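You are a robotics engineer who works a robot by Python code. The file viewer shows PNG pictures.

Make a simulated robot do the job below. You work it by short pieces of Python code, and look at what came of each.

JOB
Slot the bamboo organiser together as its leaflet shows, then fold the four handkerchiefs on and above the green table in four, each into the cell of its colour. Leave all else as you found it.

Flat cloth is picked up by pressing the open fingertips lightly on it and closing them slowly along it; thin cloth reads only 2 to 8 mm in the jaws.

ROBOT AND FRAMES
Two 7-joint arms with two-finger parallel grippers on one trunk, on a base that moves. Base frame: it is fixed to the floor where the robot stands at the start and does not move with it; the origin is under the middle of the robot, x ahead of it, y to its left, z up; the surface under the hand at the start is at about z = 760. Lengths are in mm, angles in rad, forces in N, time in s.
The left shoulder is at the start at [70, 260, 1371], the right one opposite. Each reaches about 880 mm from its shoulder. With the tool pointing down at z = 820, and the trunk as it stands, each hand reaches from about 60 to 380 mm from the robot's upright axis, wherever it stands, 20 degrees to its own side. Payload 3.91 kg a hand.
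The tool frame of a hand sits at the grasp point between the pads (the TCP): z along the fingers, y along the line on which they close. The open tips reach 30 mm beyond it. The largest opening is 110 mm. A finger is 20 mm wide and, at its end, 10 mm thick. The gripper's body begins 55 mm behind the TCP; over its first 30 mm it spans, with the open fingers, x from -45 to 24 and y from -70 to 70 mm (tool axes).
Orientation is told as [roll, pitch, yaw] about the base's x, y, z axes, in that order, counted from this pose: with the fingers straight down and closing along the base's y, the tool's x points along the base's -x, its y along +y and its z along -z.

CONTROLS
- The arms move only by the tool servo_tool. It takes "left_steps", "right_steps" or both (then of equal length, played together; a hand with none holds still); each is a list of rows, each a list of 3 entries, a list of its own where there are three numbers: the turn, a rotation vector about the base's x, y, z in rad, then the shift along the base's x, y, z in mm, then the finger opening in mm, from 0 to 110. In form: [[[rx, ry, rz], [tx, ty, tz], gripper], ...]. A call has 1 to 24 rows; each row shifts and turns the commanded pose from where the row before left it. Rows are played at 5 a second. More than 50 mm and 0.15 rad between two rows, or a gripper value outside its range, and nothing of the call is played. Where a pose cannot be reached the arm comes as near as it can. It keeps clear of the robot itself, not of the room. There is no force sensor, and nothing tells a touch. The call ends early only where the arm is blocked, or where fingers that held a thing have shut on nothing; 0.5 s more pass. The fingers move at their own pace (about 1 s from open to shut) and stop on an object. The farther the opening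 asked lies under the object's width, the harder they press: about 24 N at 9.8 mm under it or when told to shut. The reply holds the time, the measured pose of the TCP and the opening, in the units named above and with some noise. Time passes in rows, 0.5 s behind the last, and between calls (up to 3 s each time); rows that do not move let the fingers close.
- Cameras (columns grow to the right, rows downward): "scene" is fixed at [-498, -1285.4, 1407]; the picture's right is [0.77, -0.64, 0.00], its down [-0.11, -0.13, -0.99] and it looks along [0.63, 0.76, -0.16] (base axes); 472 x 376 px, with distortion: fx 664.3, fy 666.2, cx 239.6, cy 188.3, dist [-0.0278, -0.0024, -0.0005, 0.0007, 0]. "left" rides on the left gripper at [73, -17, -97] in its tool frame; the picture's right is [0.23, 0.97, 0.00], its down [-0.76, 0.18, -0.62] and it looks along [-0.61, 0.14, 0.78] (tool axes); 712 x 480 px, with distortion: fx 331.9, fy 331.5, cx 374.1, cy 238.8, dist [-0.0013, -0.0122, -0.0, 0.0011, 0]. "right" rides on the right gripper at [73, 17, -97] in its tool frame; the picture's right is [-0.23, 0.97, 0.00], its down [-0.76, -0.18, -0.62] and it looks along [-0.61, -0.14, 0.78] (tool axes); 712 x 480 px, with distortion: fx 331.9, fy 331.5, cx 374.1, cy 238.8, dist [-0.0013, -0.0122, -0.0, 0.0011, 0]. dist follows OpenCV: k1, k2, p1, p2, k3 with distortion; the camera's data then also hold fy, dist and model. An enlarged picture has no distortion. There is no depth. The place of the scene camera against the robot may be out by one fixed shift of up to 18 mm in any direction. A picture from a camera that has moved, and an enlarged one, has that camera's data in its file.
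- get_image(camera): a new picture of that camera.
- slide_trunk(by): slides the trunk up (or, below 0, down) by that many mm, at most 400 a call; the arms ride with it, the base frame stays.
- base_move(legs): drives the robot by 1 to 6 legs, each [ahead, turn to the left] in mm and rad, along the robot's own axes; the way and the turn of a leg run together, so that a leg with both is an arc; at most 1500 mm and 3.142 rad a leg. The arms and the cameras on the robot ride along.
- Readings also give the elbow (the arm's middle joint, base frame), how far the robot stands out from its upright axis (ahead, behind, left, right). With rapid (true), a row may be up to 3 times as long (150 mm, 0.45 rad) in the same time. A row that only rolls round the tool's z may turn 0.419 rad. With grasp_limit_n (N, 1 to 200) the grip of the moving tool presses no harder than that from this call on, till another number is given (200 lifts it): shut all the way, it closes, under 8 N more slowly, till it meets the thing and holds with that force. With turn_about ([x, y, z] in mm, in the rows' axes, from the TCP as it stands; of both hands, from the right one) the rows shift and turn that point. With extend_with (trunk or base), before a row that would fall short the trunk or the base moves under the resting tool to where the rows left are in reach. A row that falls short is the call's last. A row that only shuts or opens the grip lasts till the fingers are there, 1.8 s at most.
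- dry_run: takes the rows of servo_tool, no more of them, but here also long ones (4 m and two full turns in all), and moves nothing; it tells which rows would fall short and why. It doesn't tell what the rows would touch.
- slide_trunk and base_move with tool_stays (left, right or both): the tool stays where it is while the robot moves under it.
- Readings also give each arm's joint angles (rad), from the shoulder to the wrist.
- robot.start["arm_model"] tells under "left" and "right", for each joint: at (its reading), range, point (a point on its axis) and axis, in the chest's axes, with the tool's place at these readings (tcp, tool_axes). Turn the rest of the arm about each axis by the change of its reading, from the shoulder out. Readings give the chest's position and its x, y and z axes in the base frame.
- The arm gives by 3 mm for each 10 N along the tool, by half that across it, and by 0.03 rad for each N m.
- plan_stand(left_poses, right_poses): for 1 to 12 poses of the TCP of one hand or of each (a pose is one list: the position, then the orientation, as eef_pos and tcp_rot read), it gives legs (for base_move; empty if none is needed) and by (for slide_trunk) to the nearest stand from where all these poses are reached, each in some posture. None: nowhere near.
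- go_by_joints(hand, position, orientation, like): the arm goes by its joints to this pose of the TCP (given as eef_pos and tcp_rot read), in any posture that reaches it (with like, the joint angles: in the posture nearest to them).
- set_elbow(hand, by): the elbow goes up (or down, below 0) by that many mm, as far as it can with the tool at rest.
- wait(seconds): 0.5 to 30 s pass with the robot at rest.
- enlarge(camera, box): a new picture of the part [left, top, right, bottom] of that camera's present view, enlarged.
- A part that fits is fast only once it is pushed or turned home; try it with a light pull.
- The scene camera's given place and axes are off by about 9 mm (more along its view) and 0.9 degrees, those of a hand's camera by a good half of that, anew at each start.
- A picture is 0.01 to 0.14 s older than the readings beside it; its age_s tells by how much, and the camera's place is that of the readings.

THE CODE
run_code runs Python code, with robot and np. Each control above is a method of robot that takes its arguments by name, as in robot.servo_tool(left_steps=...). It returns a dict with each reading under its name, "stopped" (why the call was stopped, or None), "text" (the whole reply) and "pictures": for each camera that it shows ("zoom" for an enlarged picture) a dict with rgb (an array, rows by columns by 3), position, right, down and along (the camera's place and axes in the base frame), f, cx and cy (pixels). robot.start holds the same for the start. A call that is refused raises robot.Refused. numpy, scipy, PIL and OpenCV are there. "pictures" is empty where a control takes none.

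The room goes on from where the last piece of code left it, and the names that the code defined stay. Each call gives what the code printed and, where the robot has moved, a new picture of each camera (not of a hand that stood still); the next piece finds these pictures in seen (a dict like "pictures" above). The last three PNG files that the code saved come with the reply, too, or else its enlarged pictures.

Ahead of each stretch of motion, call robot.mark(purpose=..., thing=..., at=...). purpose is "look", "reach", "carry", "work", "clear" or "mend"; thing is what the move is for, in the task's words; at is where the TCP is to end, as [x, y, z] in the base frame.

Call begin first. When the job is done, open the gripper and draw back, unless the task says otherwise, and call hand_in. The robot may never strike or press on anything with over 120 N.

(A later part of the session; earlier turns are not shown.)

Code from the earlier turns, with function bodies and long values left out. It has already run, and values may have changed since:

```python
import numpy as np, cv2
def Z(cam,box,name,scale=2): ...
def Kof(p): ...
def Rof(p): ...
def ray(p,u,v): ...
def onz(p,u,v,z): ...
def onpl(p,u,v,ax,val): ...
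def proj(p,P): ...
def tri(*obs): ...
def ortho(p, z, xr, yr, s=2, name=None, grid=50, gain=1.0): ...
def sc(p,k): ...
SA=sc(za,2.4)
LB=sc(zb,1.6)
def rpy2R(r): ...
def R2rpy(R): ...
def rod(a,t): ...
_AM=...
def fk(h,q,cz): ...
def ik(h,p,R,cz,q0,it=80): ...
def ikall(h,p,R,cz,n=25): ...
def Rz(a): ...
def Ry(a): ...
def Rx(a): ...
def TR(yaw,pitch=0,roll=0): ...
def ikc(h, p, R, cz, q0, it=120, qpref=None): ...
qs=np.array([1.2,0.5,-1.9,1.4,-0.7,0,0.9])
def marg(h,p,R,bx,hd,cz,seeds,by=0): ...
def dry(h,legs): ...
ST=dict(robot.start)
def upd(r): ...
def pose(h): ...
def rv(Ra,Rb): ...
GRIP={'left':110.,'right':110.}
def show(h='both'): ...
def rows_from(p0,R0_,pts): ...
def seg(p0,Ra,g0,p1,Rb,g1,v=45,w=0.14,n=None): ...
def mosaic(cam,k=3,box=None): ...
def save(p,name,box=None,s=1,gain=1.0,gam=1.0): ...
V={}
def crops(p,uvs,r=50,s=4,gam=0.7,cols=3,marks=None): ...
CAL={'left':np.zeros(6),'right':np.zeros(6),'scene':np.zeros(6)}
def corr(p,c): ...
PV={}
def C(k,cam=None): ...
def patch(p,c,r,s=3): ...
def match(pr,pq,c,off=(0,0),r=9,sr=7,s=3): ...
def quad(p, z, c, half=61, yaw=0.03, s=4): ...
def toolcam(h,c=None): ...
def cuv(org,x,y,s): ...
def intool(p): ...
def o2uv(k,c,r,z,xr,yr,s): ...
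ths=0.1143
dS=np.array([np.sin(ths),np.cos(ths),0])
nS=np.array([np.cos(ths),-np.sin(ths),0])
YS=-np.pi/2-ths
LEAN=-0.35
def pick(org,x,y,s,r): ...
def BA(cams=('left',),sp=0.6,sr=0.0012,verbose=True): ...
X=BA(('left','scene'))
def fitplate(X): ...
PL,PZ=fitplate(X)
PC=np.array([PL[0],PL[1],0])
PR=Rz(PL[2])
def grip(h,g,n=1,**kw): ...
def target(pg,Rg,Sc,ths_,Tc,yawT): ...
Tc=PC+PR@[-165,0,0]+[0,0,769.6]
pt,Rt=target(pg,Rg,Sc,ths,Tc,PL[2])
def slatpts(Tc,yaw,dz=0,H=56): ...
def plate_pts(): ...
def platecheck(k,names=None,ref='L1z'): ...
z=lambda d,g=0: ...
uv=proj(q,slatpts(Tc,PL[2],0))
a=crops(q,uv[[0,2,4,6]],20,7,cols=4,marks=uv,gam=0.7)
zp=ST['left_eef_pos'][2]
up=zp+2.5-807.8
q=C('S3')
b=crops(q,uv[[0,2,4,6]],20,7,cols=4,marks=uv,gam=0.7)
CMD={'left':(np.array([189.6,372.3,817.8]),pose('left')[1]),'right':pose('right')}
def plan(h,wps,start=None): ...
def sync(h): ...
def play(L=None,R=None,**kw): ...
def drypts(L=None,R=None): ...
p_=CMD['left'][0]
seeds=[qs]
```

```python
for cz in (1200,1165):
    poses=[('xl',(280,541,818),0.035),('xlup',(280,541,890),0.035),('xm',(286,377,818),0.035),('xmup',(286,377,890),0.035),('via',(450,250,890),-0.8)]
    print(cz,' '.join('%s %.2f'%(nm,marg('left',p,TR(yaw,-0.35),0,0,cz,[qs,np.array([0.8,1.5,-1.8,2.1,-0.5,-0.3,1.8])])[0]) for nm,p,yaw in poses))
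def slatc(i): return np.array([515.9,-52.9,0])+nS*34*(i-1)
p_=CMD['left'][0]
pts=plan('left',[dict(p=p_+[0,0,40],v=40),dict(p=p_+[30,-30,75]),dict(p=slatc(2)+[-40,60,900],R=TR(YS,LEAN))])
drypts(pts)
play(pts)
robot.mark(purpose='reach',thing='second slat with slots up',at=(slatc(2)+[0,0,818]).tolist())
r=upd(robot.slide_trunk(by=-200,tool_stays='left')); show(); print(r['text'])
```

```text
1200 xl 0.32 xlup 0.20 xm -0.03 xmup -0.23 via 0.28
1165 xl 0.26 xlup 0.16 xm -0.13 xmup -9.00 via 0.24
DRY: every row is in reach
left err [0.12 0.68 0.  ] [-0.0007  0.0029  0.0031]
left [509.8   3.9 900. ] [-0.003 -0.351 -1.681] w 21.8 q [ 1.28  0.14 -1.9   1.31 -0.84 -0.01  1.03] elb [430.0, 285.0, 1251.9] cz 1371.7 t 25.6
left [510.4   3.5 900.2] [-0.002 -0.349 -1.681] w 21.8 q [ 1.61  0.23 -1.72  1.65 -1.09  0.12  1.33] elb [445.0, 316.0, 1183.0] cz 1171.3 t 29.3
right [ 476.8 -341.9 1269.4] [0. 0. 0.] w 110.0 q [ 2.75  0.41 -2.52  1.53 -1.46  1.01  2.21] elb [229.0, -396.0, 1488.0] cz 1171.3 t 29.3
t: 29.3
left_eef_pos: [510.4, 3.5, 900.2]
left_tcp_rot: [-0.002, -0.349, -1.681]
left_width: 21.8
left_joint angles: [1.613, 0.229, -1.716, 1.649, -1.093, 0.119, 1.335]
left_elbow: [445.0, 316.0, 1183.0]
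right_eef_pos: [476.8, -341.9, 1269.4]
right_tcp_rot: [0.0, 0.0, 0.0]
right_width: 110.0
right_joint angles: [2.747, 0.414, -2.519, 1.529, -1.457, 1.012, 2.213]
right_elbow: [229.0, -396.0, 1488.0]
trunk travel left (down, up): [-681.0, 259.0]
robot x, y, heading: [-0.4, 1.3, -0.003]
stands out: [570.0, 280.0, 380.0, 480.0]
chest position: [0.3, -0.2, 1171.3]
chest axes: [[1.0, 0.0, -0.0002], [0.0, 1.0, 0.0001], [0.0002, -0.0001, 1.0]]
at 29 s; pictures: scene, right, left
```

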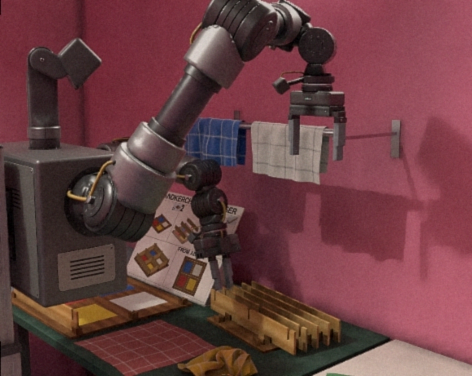

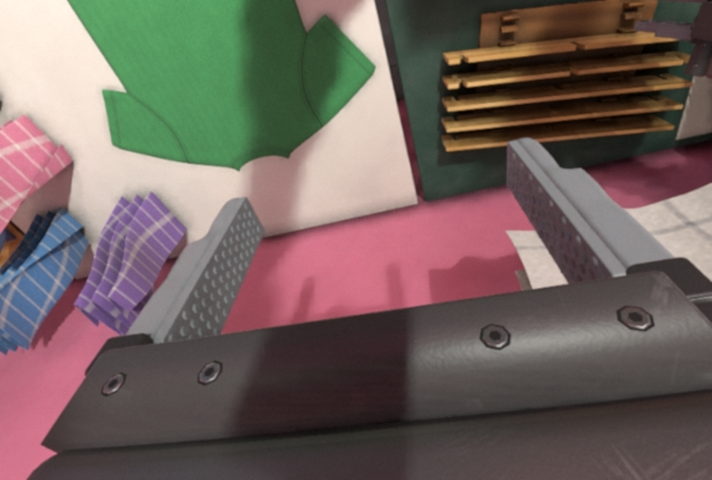

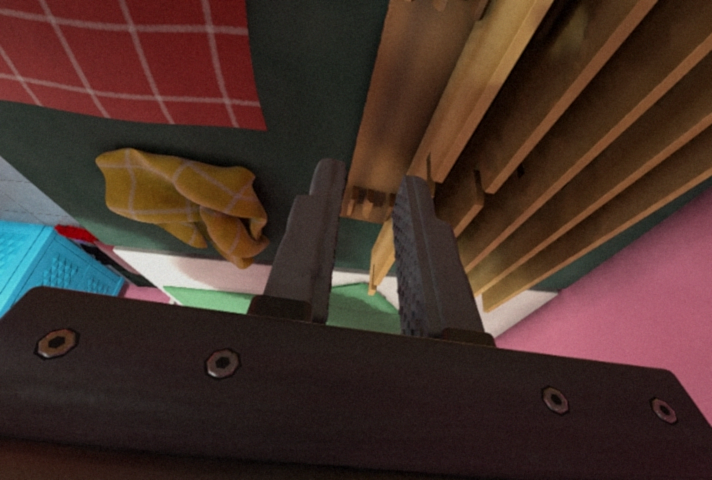

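```python
sync('left'); sync('right')
V['L6']=mosaic('left',3,[230,0,712,330]); q=C('L6')
ns=['s2ca','s2cb','s2m']; P=np.array([X[n] for n in ns]+[X['s2ca']+34*nS,X['s2cb']+34*nS,X['s5m']+34*nS])
uv=proj(q,P); save(crops(q,uv,35,4,marks=uv,gam=0.7),'a.png')
m=match(C('L2'),q,X['g04'],r=9,sr=5); print(onz(q,*m[0],X['g04'][2])-X['g04'])
V['R1']=mosaic('right',3,[356,0,712,240]); save(V['R1'],'b.png',gam=0.8)
S=slatc(2)
pts=plan('left',[dict(p=S+[0,6,868],R=TR(YS,LEAN)),dict(p=S+[0,0,840],v=30),dict(p=S+[0,0,818],v=25)]); drypts(pts)
```

```text
Traceback (most recent call last):
  File "code35", line 6, in <module>
    m=match(C('L2'),q,X['g04'],r=9,sr=5); print(onz(q,*m[0],X['g04'][2])-X['g04'])
                                                       ~^^^
TypeError: 'NoneType' object is not subscriptable
at 29 s; pictures: a.png
```

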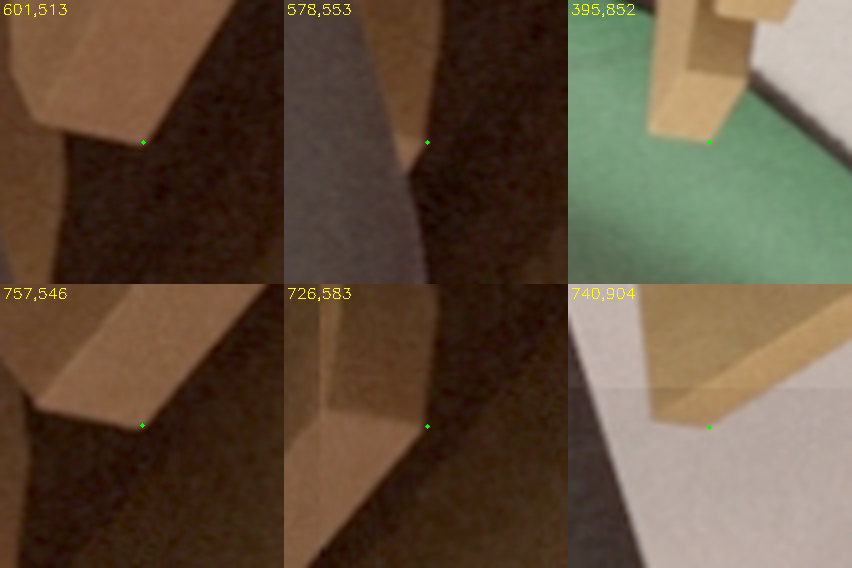

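```python
V['R1']=mosaic('right',3,[356,0,712,240])
def getslat(i,off=0,lean=LEAN,pre=None):
    S=slatc(i)+dS*off
    pts=plan('left',(pre or [])+[dict(p=S+[0,6,868],R=TR(YS+0.002,lean),g=22),dict(p=S+[0,0,840],v=30),dict(p=S+[0,0,818],v=25),dict(g=0,n=1)])
    r=play(pts)
    return pose('left')
pg,Rg=getslat(2)
Tc=PC+PR@[0,0,0]+[0,0,769.6]
pt,Rt=target(pg,Rg,slatc(2)+[0,0,768.0],ths,Tc,PL[2]); print(pt,R2rpy(Rt))
sync('left')
pts=plan('left',[dict(p=pg+[0,0,25],v=25),dict(p=pg+[-20,10,58],v=40),dict(p=pt+[20,-35,55],R=Rt,v=45),dict(p=pt+[0,0,40],v=30),dict(p=pt+[0,0,26],v=30)])
drypts(pts+plan('left',[dict(p=pt)],start=pts[-1]))
```

```text
left err [-0.08 -0.02  0.  ] [ 0.0028 -0.0022 -0.0022]
left [549.6 -56.8 818. ] [ 0.002 -0.347 -1.686] w 5.8 q [ 1.48  0.01 -1.81  1.23 -1.    0.14  1.14] elb [446.0, 232.0, 1129.0] cz 1171.5 t 31.1
[354.25 378.77 819.6 ] [ 0.   -0.35 -1.54]
DRY: every row is in reach
at 31 s; pictures: scene, left, 222_zoom.png, 223_zoom.png, 224_zoom.png
```

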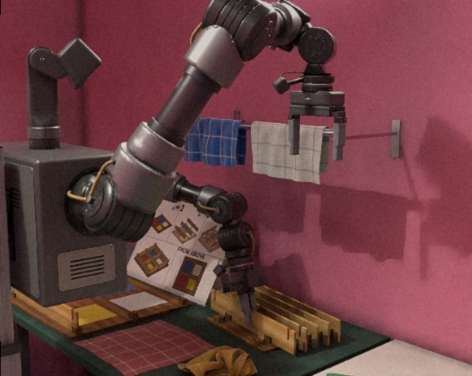

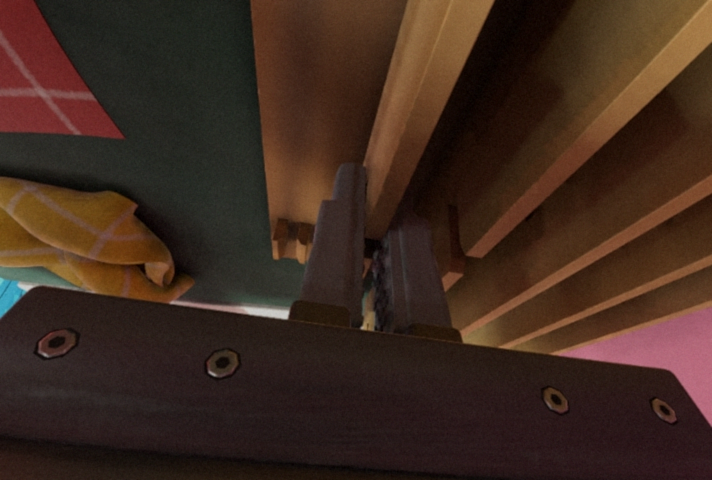

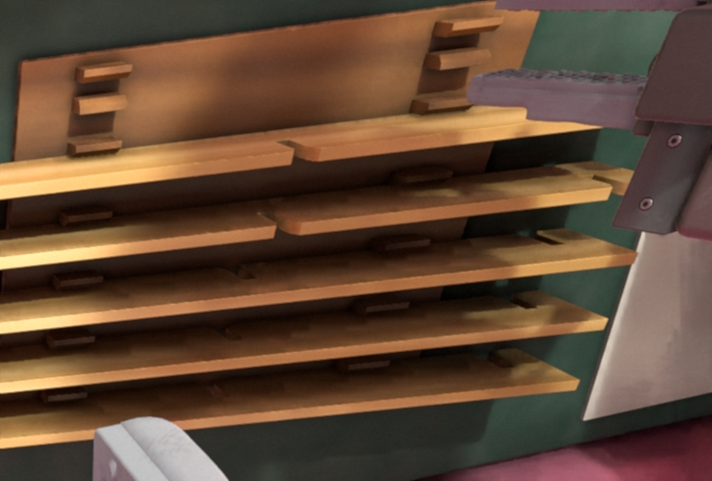

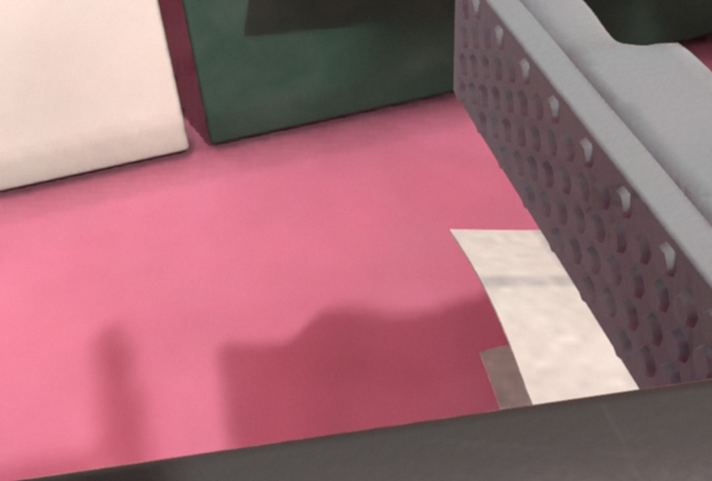

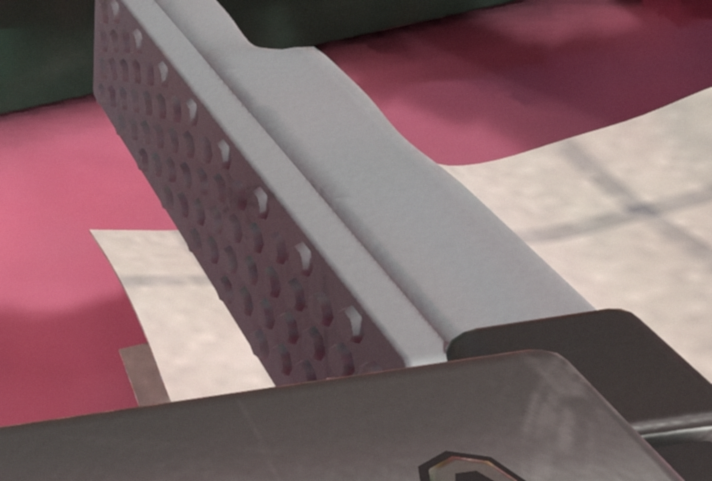

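```python
robot.mark(purpose='carry',thing='second slat with slots up',at=pt.tolist())
r=play(pts)
def scheck(Tc,yaw,dz,box=[40,255,200,345],idx=[0,2,4,6]):
    V['Sx']=mosaic('scene',6,box); q=C('Sx'); uv=proj(q,slatpts(Tc,yaw,dz))
    save(crops(q,uv[idx],20,7,cols=4,marks=uv,gam=0.7),'a.png'); save(V['Sx'],'b.png',s=1.2,gam=0.7)
scheck(Tc,PL[2],26)
V['L7']=mosaic('left',3,[0,0,712,330]); o7=platecheck('L7'); save(V['L7'],'c.png',s=0.5)
```

```text
left err [-0.15  0.43 -0.5 ] [-0.0001  0.0038 -0.0006]
left [354.1 379.2 845.1] [-0.002 -0.347 -1.536] w 5.8 q [ 1.49  1.35 -1.79  2.2  -1.07  0.04  0.85] elb [182.0, 622.0, 1157.0] cz 1172.9 t 34.6
w0 [ 1.83 -1.62] 0.997
w3 [ 1.82 -3.11] 0.995
y0 [ 0.13 -1.49] 0.986
y2 [-0.47 -2.39] 0.941
y3 [-0.74 -2.86] 0.938
r3 [ 0.08 -0.79] 0.967
at 35 s; pictures: scene, left, a.png, b.png, c.png
```

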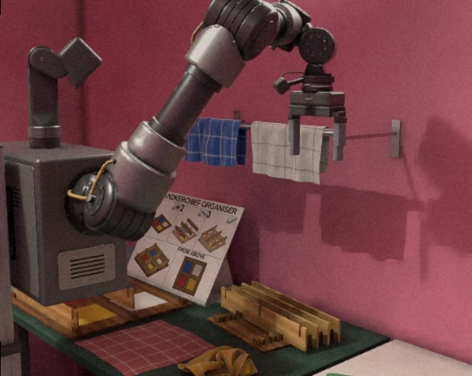

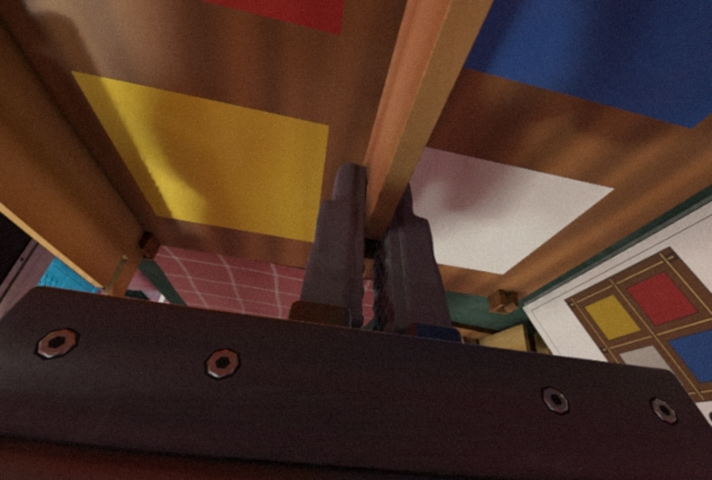

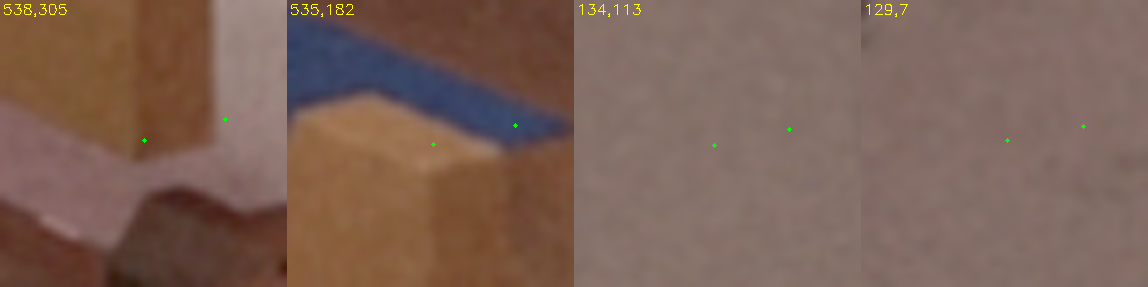

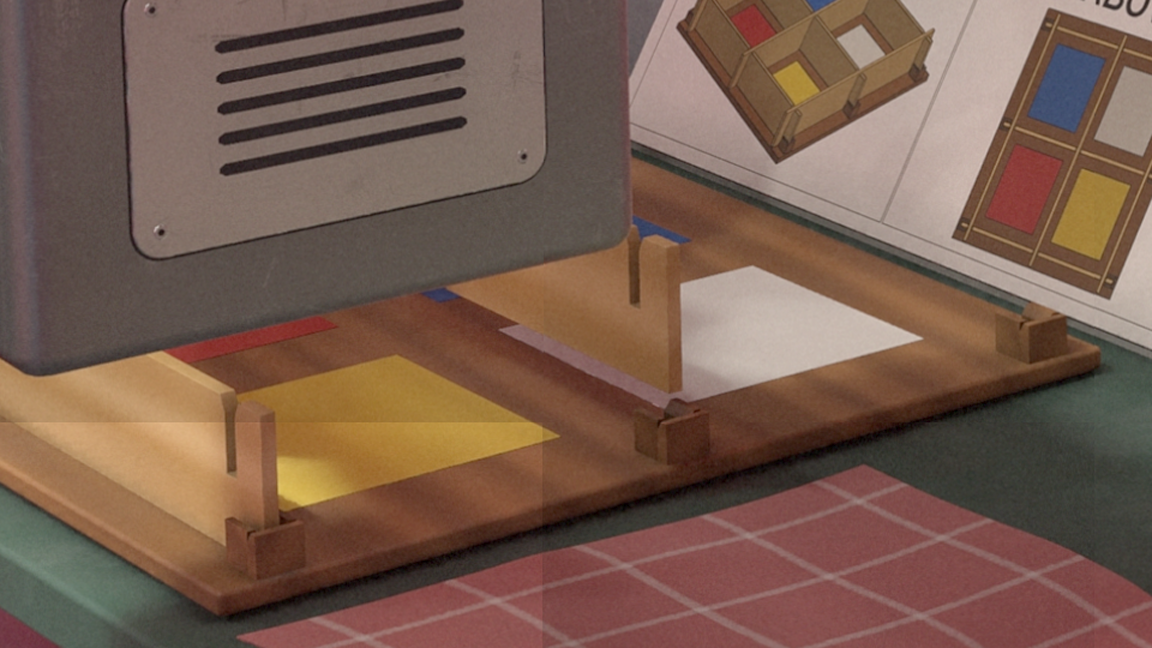

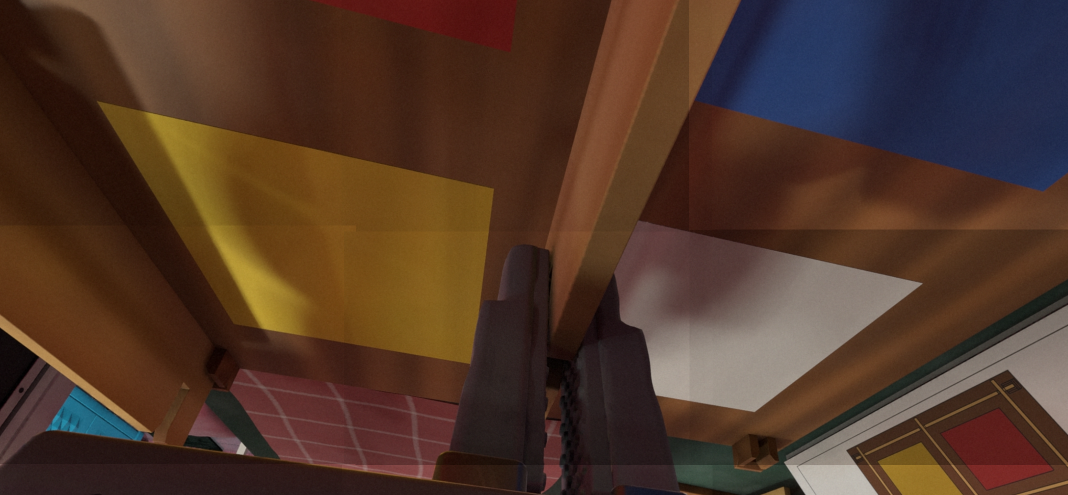

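```python
r=play(plan('left',[dict(p=pt+[0.3,0,16],v=10),dict(p=pt+[0.3,0,-4],v=5)]))
scheck(Tc,PL[2],0)
```

```text
left err [-0.25  0.43  5.4 ] [ 0.     -0.0009 -0.0009]
left [354.3 379.2 821. ] [ 0.003 -0.347 -1.538] w 5.8 q [ 1.42  1.33 -1.81  2.16 -1.   -0.    0.8 ] elb [188.0, 620.0, 1148.0] cz 1173.2 t 36.2
at 36 s; pictures: scene, left, a.png, b.png
```

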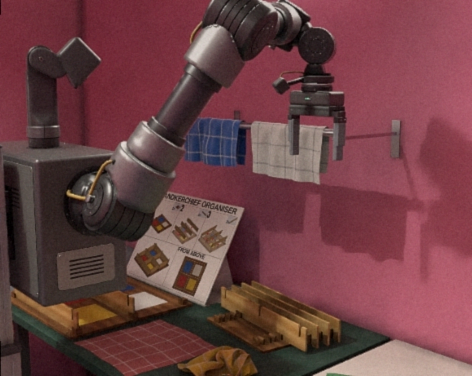

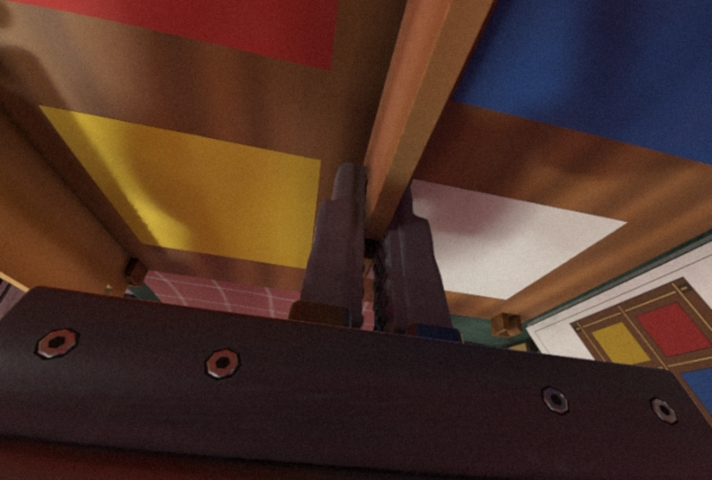

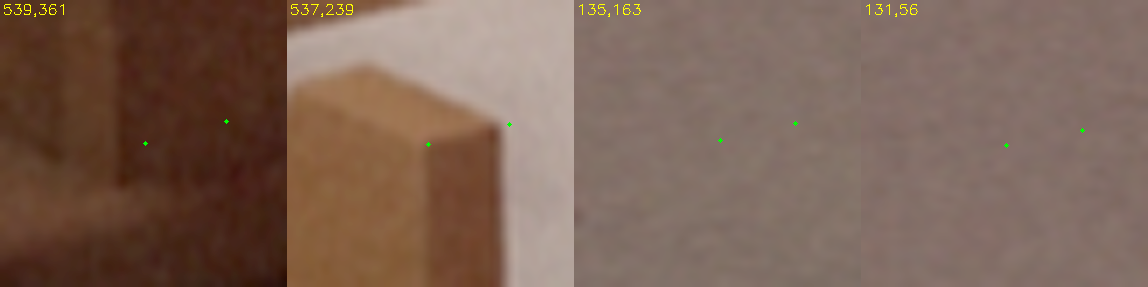

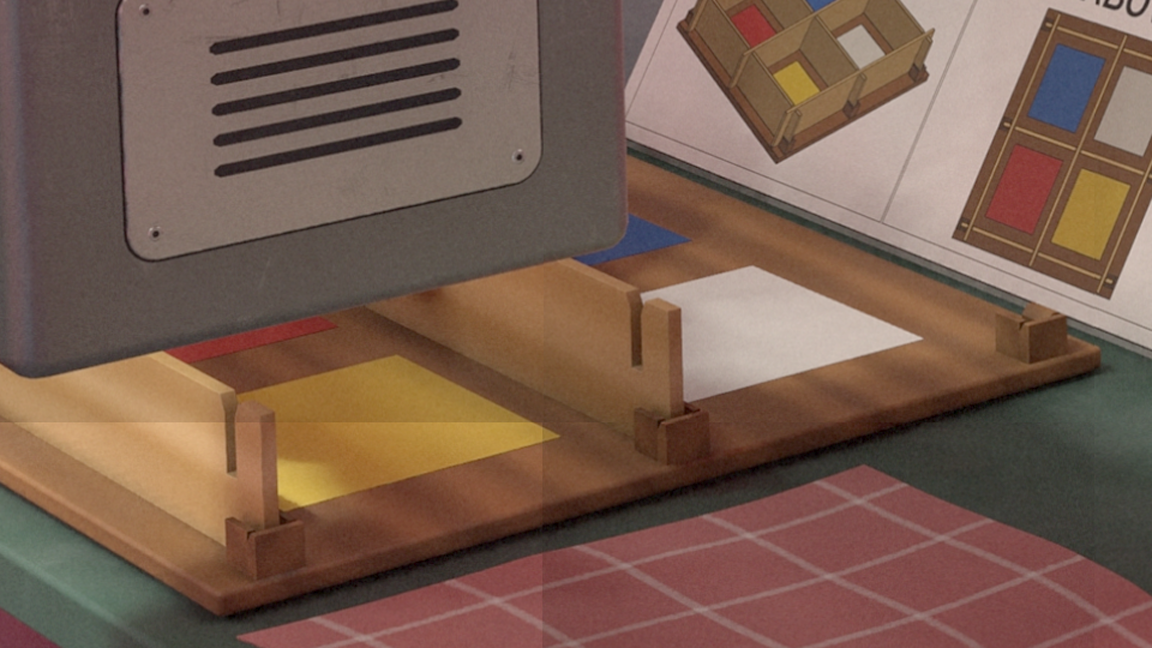

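```python
def release(name):
    p_=CMD['left'][0]; zz=pose('left')[0][2]
    robot.mark(purpose='clear',thing=name,at=[p_[0],p_[1],885.])
    play(plan('left',[dict(p=[p_[0],p_[1],zz-0.5],n=1),dict(g=22,n=1),dict(p=[p_[0],p_[1],zz+25],v=25),dict(p=[p_[0],p_[1],zz+58],v=40)]))
release('second slat with slots up')
robot.mark(purpose='reach',thing='third slat with slots up',at=(slatc(3)+[0,0,818]).tolist())
pg,Rg=getslat(3,pre=[dict(p=slatc(3)+[-30,50,885],R=TR(YS,LEAN))])
Tc=PC+PR@[165,0,0]+[0,0,769.6]
pt,Rt=target(pg,Rg,slatc(3)+[0,0,768.0],ths,Tc,PL[2]); print(pt,R2rpy(Rt))
sync('left')
pts=plan('left',[dict(p=pg+[0,0,25],v=25),dict(p=pg+[-35,0,45],v=40),dict(p=pg+[-75,50,50],R=TR(-1.6,LEAN)),dict(p=pt+[-8,-35,48],R=Rt,v=45),dict(p=pt+[0,0,40],v=30),dict(p=pt+[0,0,26],v=30)])
drypts(pts+plan('left',[dict(p=pt)],start=pts[-1]))
for p,R,g in pts:
    e=p+R@Rg.T@(slatc(3)+dS*187+[0,0,768]-pg); print(e,end=' ')
```

```text
left err [-0.75 -0.07  0.3 ] [-0.      0.     -0.0012]
left [353.8 378.7 879.3] [ 0.002 -0.347 -1.538] w 21.8 q [ 1.54  1.37 -1.71  2.25 -1.17  0.1   0.91] elb [176.0, 625.0, 1165.0] cz 1172.9 t 37.9
left err [-0.26  0.86  0.  ] [-0.0035 -0.0043 -0.0012]
left [583.2 -59.8 818. ] [ 0.005 -0.353 -1.686] w 5.8 q [ 1.48 -0.06 -1.83  1.03 -1.    0.24  1.03] elb [444.0, 209.0, 1130.0] cz 1172.1 t 42.2
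[518.84 385.37 819.6 ] [ 0.01 -0.35 -1.54]
DRY: every row is in reach
[604.78 125.12 793.  ] [587.28 125.12 803.  ] [569.78 125.12 813.  ] [541.86 150.95 815.77] [513.91 176.44 818.56] [512.89 216.48 818.45] [511.86 256.51 818.35] [510.84 296.53 818.24] [509.81 336.54 818.14] [508.79 376.54 818.03] [507.76 416.53 817.93] [506.74 456.52 817.82] [505.72 496.49 817.71] [504.69 536.45 817.6 ] [508.69 553.95 813.6 ] [512.69 571.45 809.6 ] [512.69 571.45 795.6 ]
at 42 s; pictures: scene, left
```

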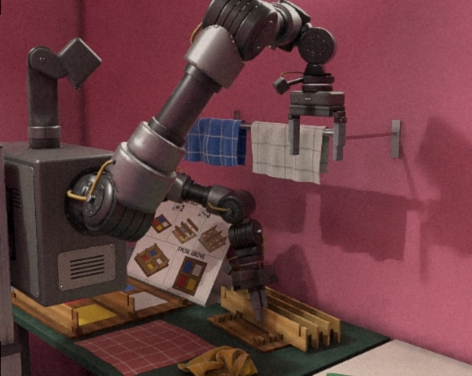

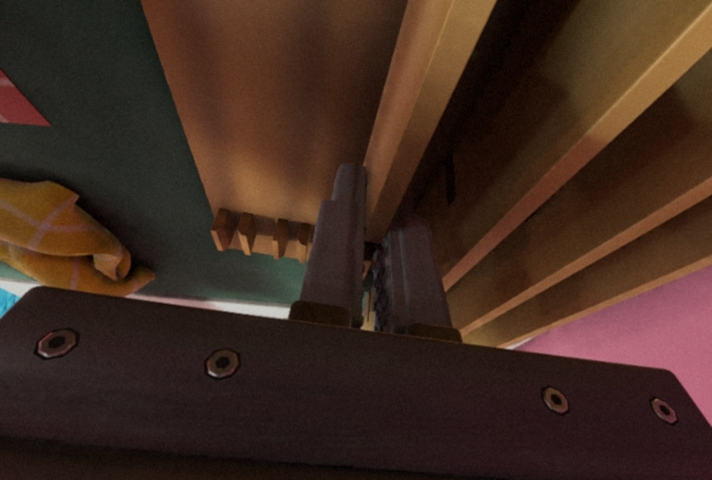

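```python
robot.mark(purpose='carry',thing='third slat with slots up',at=pt.tolist())
r=play(pts)
scheck(Tc,PL[2],26,box=[100,245,210,325])
V['L8']=mosaic('left',3,[0,0,712,330]); o8=platecheck('L8')
```

```text
left err [0.56 0.03 0.1 ] [-0.0002  0.0066  0.0024]
left [519.4 385.4 845.7] [-0.002 -0.353 -1.532] w 5.8 q [ 1.57  0.99 -1.84  1.59 -1.08  0.28  0.67] elb [302.0, 561.0, 1163.0] cz 1171.1 t 46.0
w0 [ 0.08 -1.44] 0.997
w1 [-0.61 -1.3 ] 0.976
w2 [-0.32 -2.49] 0.952
w3 [-0.13 -2.7 ] 0.957
b3 [ 0.25 -0.9 ] 0.967
at 46 s; pictures: scene, left, a.png, b.png
```

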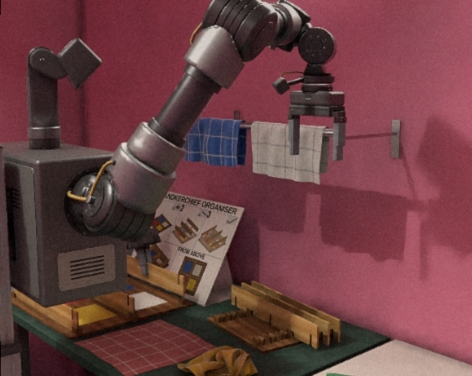

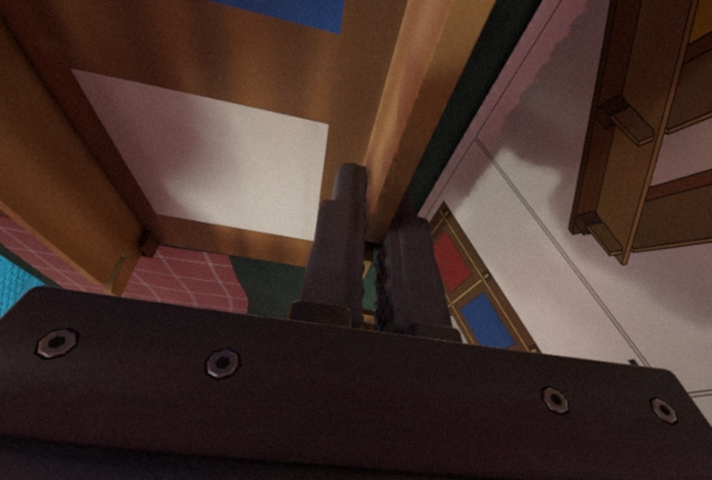

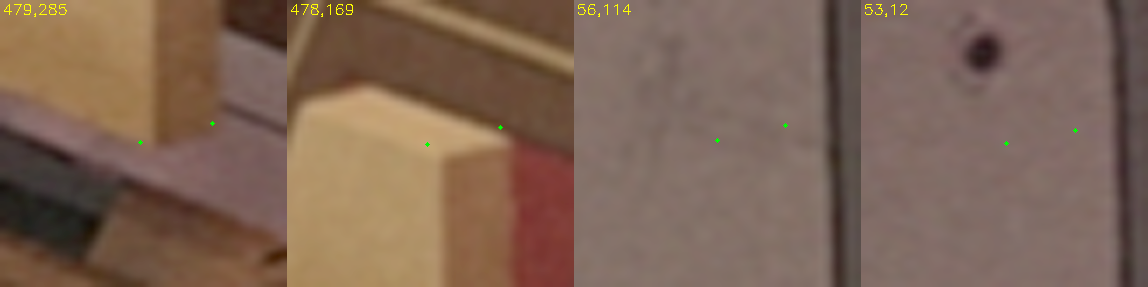

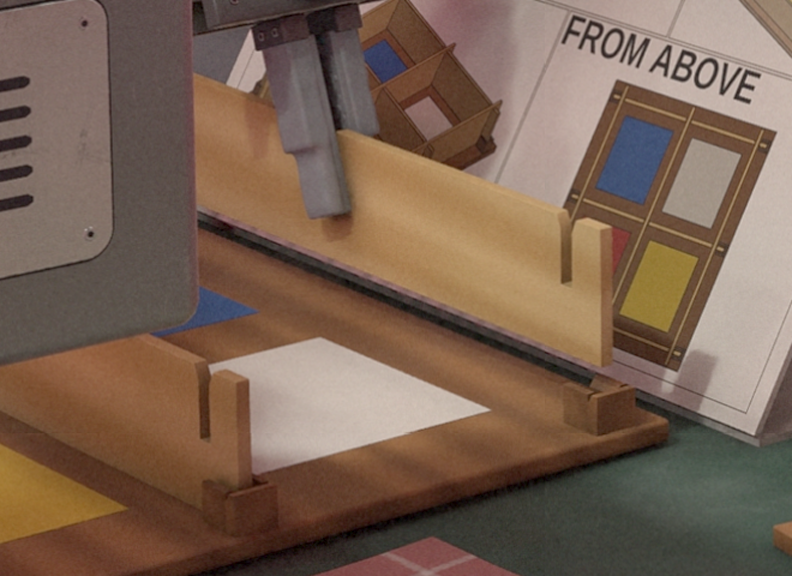

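```python
r=play(plan('left',[dict(p=pt+[-0.6,0,16],R=Rz(-0.002)@Rt,v=10),dict(p=pt+[-0.6,0,-4],v=5)]))
scheck(Tc,PL[2],0,box=[100,245,210,325])
```

```text
left err [0.76 0.33 4.6 ] [0.0068 0.0068 0.0024]
left [519.  385.7 820.2] [-0.002 -0.346 -1.534] w 5.5 q [ 1.52  0.98 -1.85  1.56 -1.04  0.26  0.64] elb [305.0, 557.0, 1150.0] cz 1171.0 t 47.7
at 48 s; pictures: scene, left, a.png, b.png
```

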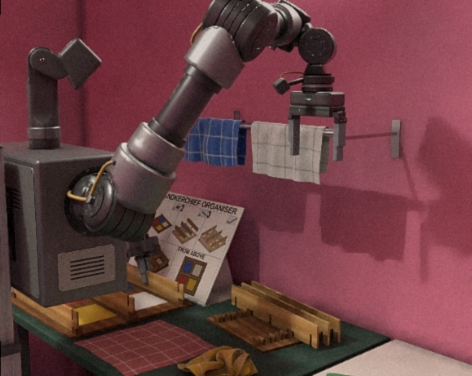

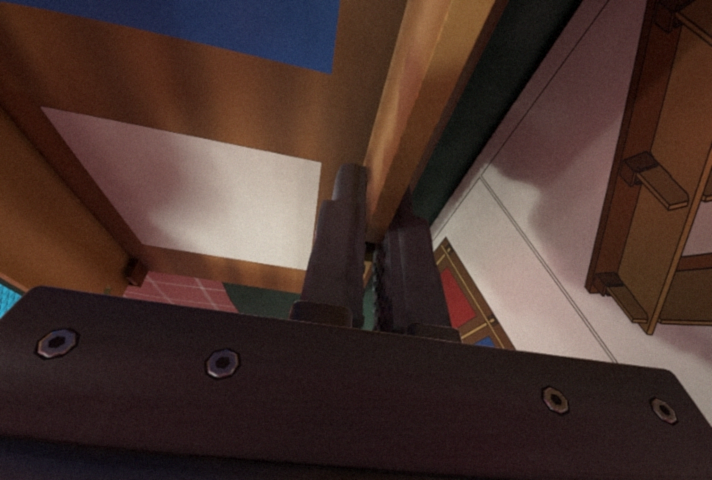

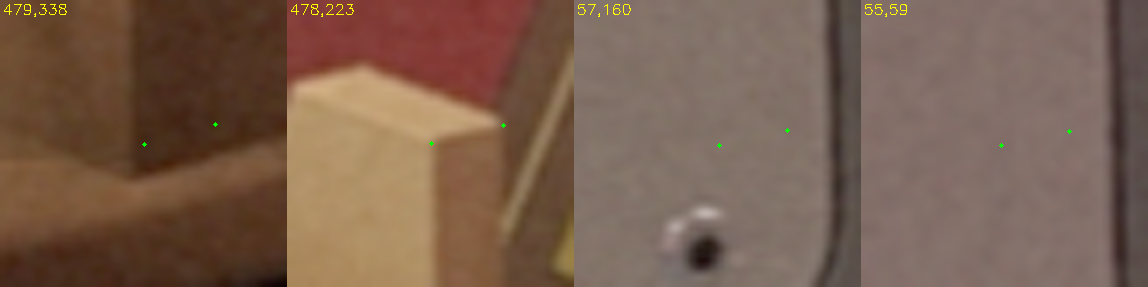

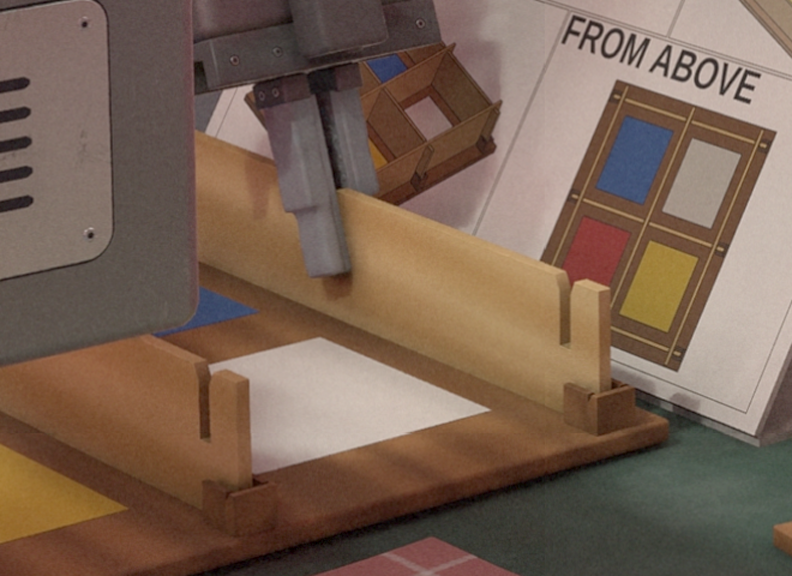

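```python
release('third slat with slots up')
V['L9']=mosaic('left',3,[0,0,712,330]); save(V['L9'],'c.png',s=0.6,gam=0.8)
def follow(h,pts,cz=None,q=None):
    q=np.array(ST[h+'_joint angles']) if q is None else q; cz=cz or ST['chest position'][2]; out=[]
    for p,R,g in pts:
        q,ok=ik(h,np.array(p),R,cz,q,30); out.append((q.copy(),ok,fk(h,q,cz)[2]))
    return out
def armclear(J,box=((555,605),(-275,240),(1168,1300))):
    P=np.vstack([np.linspace(J[i],J[i+1],8) for i in (3,4,5)]); b=np.array(box)
    return np.linalg.norm(np.maximum(0,np.maximum(b[:,0]-P,P-b[:,1])),axis=1).min()
def upper(i,j,off,lean,ccw,pg=None,Rg=None):
    if pg is None: pg=slatc(i)+dS*off+[0,0,818]; Rg=TR(YS,lean)
    Tc=PC+PR@[0,165*j,0]+[0,0,769.6]; yawT=PL[2]+(np.pi/2 if ccw else -np.pi/2)
    pt,Rt=target(pg,Rg,slatc(i)+[0,0,768.0],ths,Tc,yawT)
    a=yawT+ths
    via=np.array([450 if not ccw else 430,max(pg[1]+110,pt[1]-260),pg[2]+72])
    wp=[dict(p=pg+[0,0,24],v=24),dict(p=[min(pg[0]-80,560),pg[1]+10,pg[2]+50],v=40),dict(p=via,R=Rz(a*(0.3 if ccw else 0.35))@Rg),dict(p=pt+[0,-25,74],R=Rt),dict(p=pt+[0,0,70],v=30),dict(p=pt+[0,0,64],v=30)]
    return pg,Rg,pt,Rt,Tc,yawT,wp
def report(i,pg,Rg,pts,f):
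    for (p,R,g),(q,ok,J) in zip(pts,f):
        es=[p+R@Rg.T@(slatc(i)+dS*s*187+[0,0,768]-pg) for s in(1,-1)]
        lf=min([(569-(e[1]-160)*0.05+(e[2]-760)*0.62-e[0]) if e[1]>150 else np.hypot(150-e[1],max(0,569+(e[2]-760)*0.62-e[0])) for e in es])
        rg=_AM['left']['rg']
        print(p.round(),ok,'marg %.2f'%np.minimum(q-rg[:,0],rg[:,1]-q).min(),'cloth %.0f'%armclear(J),'leaflet %.0f'%lf,es[0].round(),es[1].round())
pg,Rg,pt,Rt,Tc,yawT,wp=upper(4,1,40,-0.35,True)
pre=plan('left',[dict(p=[540,100,885],R=TR(YS,-0.35)),dict(p=pg+[0,6,50]),dict(p=pg)])
pts=pre+plan('left',wp+[dict(p=pt)],start=pre[-1]); report(4,pg,Rg,pts,follow('left',pts)); drypts(pts)
```

```text
left err [-0.34  0.03  1.3 ] [-0.0002  0.0066  0.0024]
left [517.9 385.4 879.5] [-0.002 -0.353 -1.534] w 21.7 q [ 1.62  1.01 -1.8   1.62 -1.17  0.3   0.68] elb [296.0, 565.0, 1176.0] cz 1171.1 t 49.6
[521. 345. 879.] True marg 0.32 cloth 193 leaflet 75 [520. 491. 829.] [524. 118. 830.]
[524. 304. 880.] True marg 0.33 cloth 155 leaflet 72 [526. 451. 830.] [523.  77. 831.]
[528. 263. 881.] True marg 0.34 cloth 118 leaflet 68 [532. 410. 831.] [521.  36. 831.]
[531. 222. 882.] True marg 0.34 cloth 82 leaflet 65 [538. 369. 832.] [519.  -4. 832.]
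[534. 182. 883.] True marg 0.34 cloth 50 leaflet 61 [544. 328. 833.] [518. -45. 833.]
[537. 141. 884.] True marg 0.34 cloth 38 leaflet 58 [551. 287. 834.] [516. -85. 834.]
[540. 100. 885.] True marg 0.34 cloth 35 leaflet 54 [557. 246. 835.] [ 514. -126.  835.]
[560.  70. 881.] True marg 0.35 cloth 33 leaflet 33 [577. 216. 831.] [ 535. -155.  831.]
[581.  41. 876.] True marg 0.36 cloth 33 leaflet 11 [598. 187. 826.] [ 555. -185.  826.]
[601.  11. 872.] True marg 0.37 cloth 32 leaflet -10 [618. 157. 822.] [ 575. -215.  822.]
[622. -19. 868.] True marg 0.38 cloth 34 leaflet 23 [639. 127. 818.] [ 596. -244.  818.]
[622. -22. 843.] True marg 0.36 cloth 54 leaflet 26 [639. 124. 793.] [ 596. -247.  793.]
[622. -25. 818.] True marg 0.33 cloth 74 leaflet 29 [639. 121. 768.] [ 596. -250.  768.]
[622. -25. 842.] True marg 0.35 cloth 55 leaflet 29 [639. 121. 792.] [ 596. -250.  792.]
[595. -21. 851.] True marg 0.38 cloth 53 leaflet 25 [612. 125. 801.] [ 569. -247.  801.]
[568. -18. 859.] True marg 0.36 cloth 51 leaflet 26 [585. 128. 809.] [ 543. -244.  809.]
[542. -15. 868.] True marg 0.34 cloth 49 leaflet 50 [559. 131. 818.] [ 516. -240.  818.]
[528.  22. 871.] True marg 0.33 cloth 53 leaflet 71 [535. 169. 821.] [ 517. -204.  821.]
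[514.  59. 874.] True marg 0.32 cloth 61 leaflet 94 [512. 206. 824.] [ 517. -167.  824.]
[500.  97. 876.] True marg 0.31 cloth 72 leaflet 118 [488. 243. 826.] [ 518. -130.  826.]
[486. 134. 879.] True marg 0.31 cloth 87 leaflet 141 [465. 279. 829.] [518. -91. 829.]
[472. 171. 882.] True marg 0.30 cloth 105 leaflet 164 [442. 315. 832.] [519. -51. 832.]
[458. 208. 884.] True marg 0.30 cloth 133 leaflet 187 [418. 350. 834.] [519. -11. 834.]
[444. 245. 887.] True marg 0.30 cloth 167 leaflet 154 [395. 384. 837.] [519.  31. 837.]
[430. 282. 890.] True marg 0.28 cloth 202 leaflet 126 [373. 418. 840.] [519.  73. 840.]
[417. 308. 890.] True marg 0.22 cloth 231 leaflet 94 [342. 435. 840.] [532. 113. 840.]
[403. 335. 891.] True marg 0.18 cloth 259 leaflet 75 [312. 450. 841.] [544. 156. 841.]
[390. 361. 891.] True marg 0.14 cloth 286 leaflet 64 [284. 463. 841.] [553. 203. 841.]
[376. 387. 892.] True marg 0.12 cloth 312 leaflet 56 [258. 474. 842.] [559. 252. 842.]
[363. 413. 892.] True marg 0.10 cloth 336 leaflet 51 [234. 483. 842.] [562. 304. 842.]
[349. 439. 892.] True marg 0.10 cloth 360 leaflet 49 [212. 492. 842.] [561. 358. 842.]
[336. 465. 893.] True marg 0.10 cloth 383 leaflet 51 [193. 499. 843.] [556. 413. 843.]
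[322. 491. 893.] True marg 0.12 cloth 405 leaflet 57 [176. 506. 843.] [548. 469. 843.]
[309. 517. 894.] True marg 0.14 cloth 426 leaflet 67 [162. 512. 844.] [535. 525. 844.]
[309. 542. 890.] True marg 0.22 cloth 444 leaflet 63 [162. 537. 840.] [535. 550. 840.]
[309. 542. 884.] True marg 0.23 cloth 445 leaflet 60 [162. 537. 834.] [535. 550. 834.]
[309. 542. 852.] True marg 0.27 cloth 454 leaflet 40 [162. 537. 802.] [535. 550. 802.]
[309. 542. 820.] True marg 0.32 cloth 465 leaflet 20 [162. 537. 770.] [535. 550. 770.]
DRY: every row is in reach
at 50 s; pictures: scene, left, c.png
```

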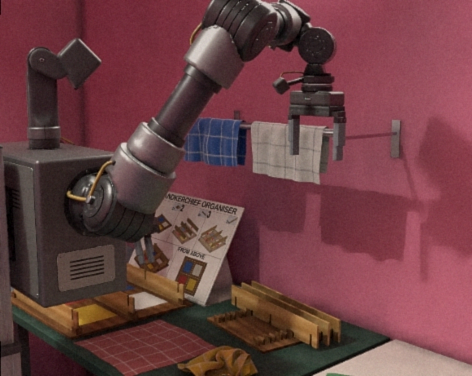

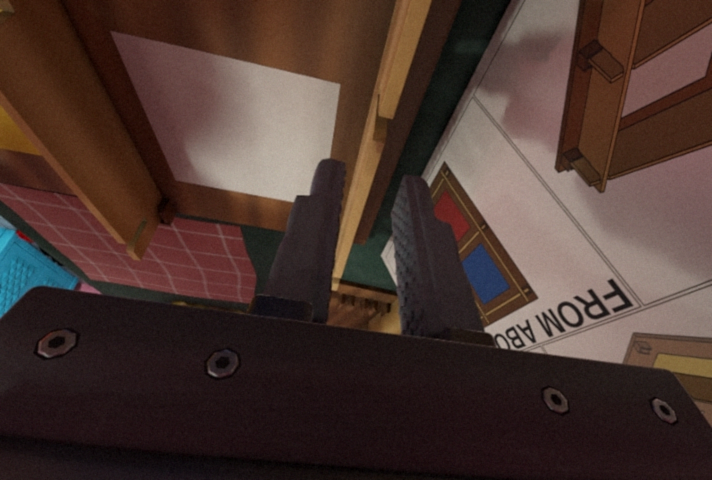

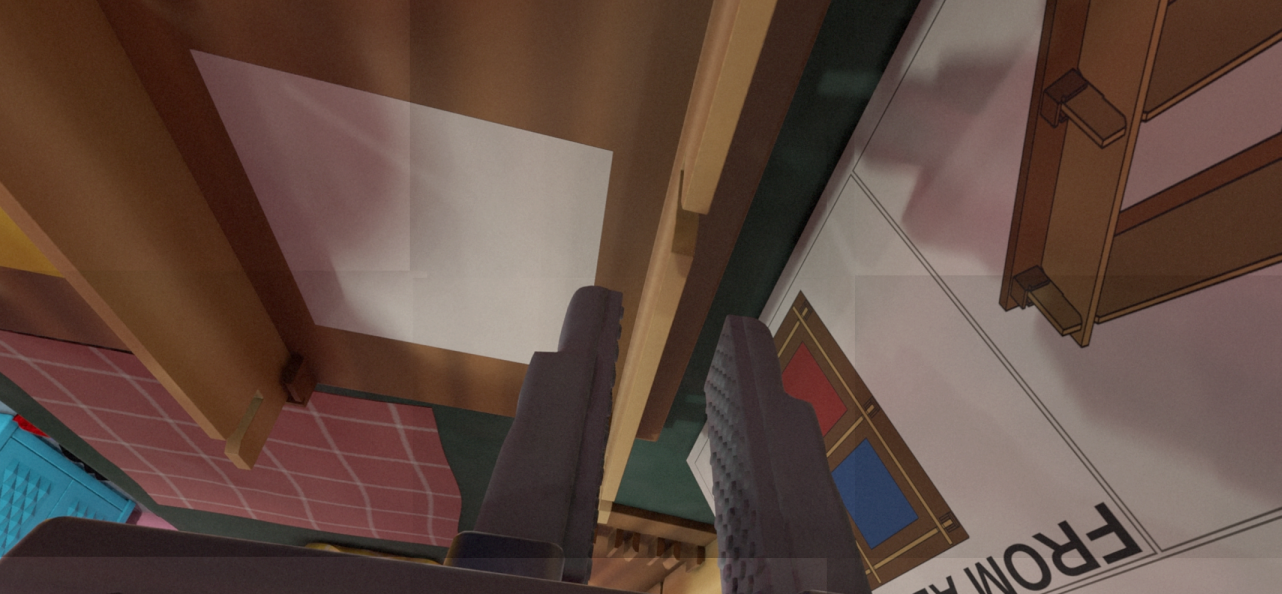

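```python
q3=np.array([1.48,-0.06,-1.83,1.03,-1.0,0.24,1.03])
for i,off,lean,zz in [(3,0,-0.35,868),(4,40,-0.35,862),(4,40,-0.45,862),(5,60,-0.45,862),(6,80,-0.45,862),(6,80,-0.45,818)]:
    q,ok=ik('left',slatc(i)+dS*off+[0,0,zz],TR(YS,lean),1171,q3,200); J=fk('left',q,1171)[2]
    print(i,ok,q,J[3].round(),J[4].round(),J[5].round(),J[6].round(),round(armclear(J)))
V['Sx']=mosaic('scene',4,[165,100,350,220]); 
a=V['S0']['rgb'][40:520,660:1400]; save(np.vstack([a,V['Sx']['rgb']]),'a.png',gam=0.7)
q=C('S0'); 
for nm,uv,o in [('blue -y',(323,537),(367,208)),('blue +y',(87,511),(889,279))]:
    print(nm,tri((corr(SA,CAL['scene']),)+uv,(corr(corr(LB,CAL['left']),PV['L0']),)+o))
print('white +y',tri((corr(SA,CAL['scene']),398,563),(corr(corr(LB,CAL['left']),PV['L0']),234,181)))
print('rail +y',tri((corr(SA,CAL['scene']),50,330),(corr(corr(LB,CAL['left']),PV['L0']),1050,495)))
```

```text
3 True [ 1.56 -0.04 -1.79  1.08 -1.07  0.27  1.08] [ 446.  214. 1162.] [ 575.   23. 1120.] [ 591.    4. 1046.] [589. -15. 995.] 40
4 True [ 1.57 -0.04 -1.86  0.91 -1.05  0.39  0.94] [ 447.  215. 1161.] [ 606.   51. 1114.] [ 629.   40. 1040.] [627.  21. 989.] 38
4 True [ 1.54  0.02 -1.81  0.96 -1.    0.4   0.93] [ 448.  239. 1151.] [ 609.   75. 1105.] [ 631.   57. 1033.] [628.  34. 984.] 46
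5 True [ 1.54 -0.07 -1.92  0.67 -1.    0.59  0.8 ] [ 445.  204. 1151.] [ 636.   78. 1104.] [ 667.   73. 1033.] [664.  50. 984.] 44
6 True [ 1.51 -0.22 -2.34  0.3  -0.77  1.03  0.92] [ 432.  155. 1128.] [ 649.   77. 1087.] [ 703.   89. 1033.] [700.  66. 984.] 64
6 True [ 1.42 -0.23 -2.47  0.27 -0.53  1.06  1.1 ] [ 427.  157. 1094.] [ 642.   85. 1037.] [703.  89. 989.] [700.  66. 940.] 105
blue -y (array([ 565.69,   16.26, 1176.52]), [0.9, 0.9])
blue +y (array([ 559.9 ,  239.08, 1168.72]), [0.3, 0.3])
white +y (array([ 572.09,  -39.65, 1167.08]), [0.1, 0.1])
rail +y (array([ 566.18,  286.07, 1277.36]), [0.1, 0.1])
at 50 s; pictures: a.png
```

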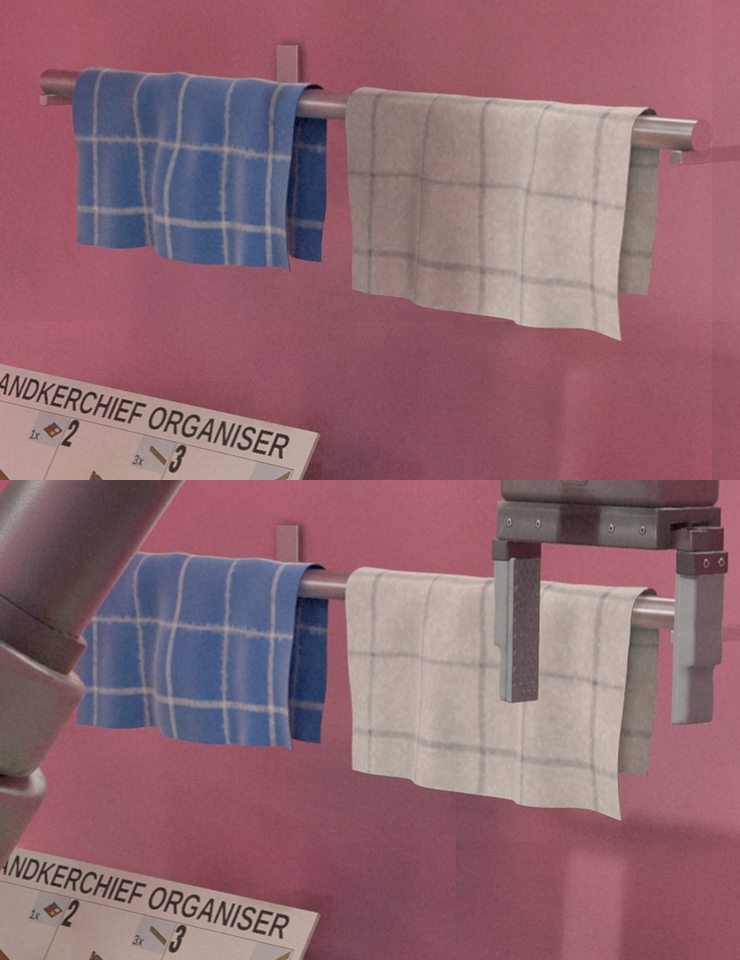

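```python
sync('left')
def getslat(i,off=0,lean=LEAN,pre=None,go=True):
    S=slatc(i)+dS*off
    pts=plan('left',(pre or [])+[dict(p=S+[0,3,862],R=TR(YS+0.002,lean),g=22),dict(p=S+[0,0,840],v=30),dict(p=S+[0,0,818],v=25),dict(g=0,n=1)])
    if not go: return pts
    r=play(pts)
    return pose('left')
pre=[dict(p=[505,130,868],R=TR(YS+0.04,-0.42)),dict(p=slatc(4)+dS*40+[-45,25,862],R=TR(YS,-0.42))]
pts=getslat(4,40,-0.42,pre,False); print([round(armclear(J)) for q,ok,J in follow('left',pts)])
pg,Rg,pt,Rt,Tc,yawT,wp=upper(4,1,40,-0.42,True)
p2=pts+plan('left',wp+[dict(p=pt)],start=pts[-1]); drypts(p2)
robot.mark(purpose='reach',thing='first slat with slots down',at=pg.tolist())
pg,Rg=getslat(4,40,-0.42,pre)
sync('left')
pg,Rg,pt,Rt,Tc,yawT,wp=upper(4,1,40,-0.42,True,pg,Rg); print(pt,R2rpy(Rt))
pts=plan('left',wp); drypts(pts+plan('left',[dict(p=pt)],start=pts[-1]))
```

```text
[195, 162, 131, 102, 80, 73, 64, 59, 55, 52, 48, 43, 61, 79, 79]
DRY: every row is in reach
left err [ 0.6  -0.61 -0.2 ] [ 0.0006 -0.0037 -0.0013]
left [622.4 -25.4 817.8] [ 0.004 -0.419 -1.686] w 5.8 q [ 1.47 -0.02 -1.85  0.87 -0.97  0.38  0.88] elb [445.0, 221.0, 1125.0] cz 1171.5 t 53.5
[309.1  542.99 819.4 ] [ 0.   -0.42  0.03]
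DRY: every row is in reach
at 54 s; pictures: scene, left
```

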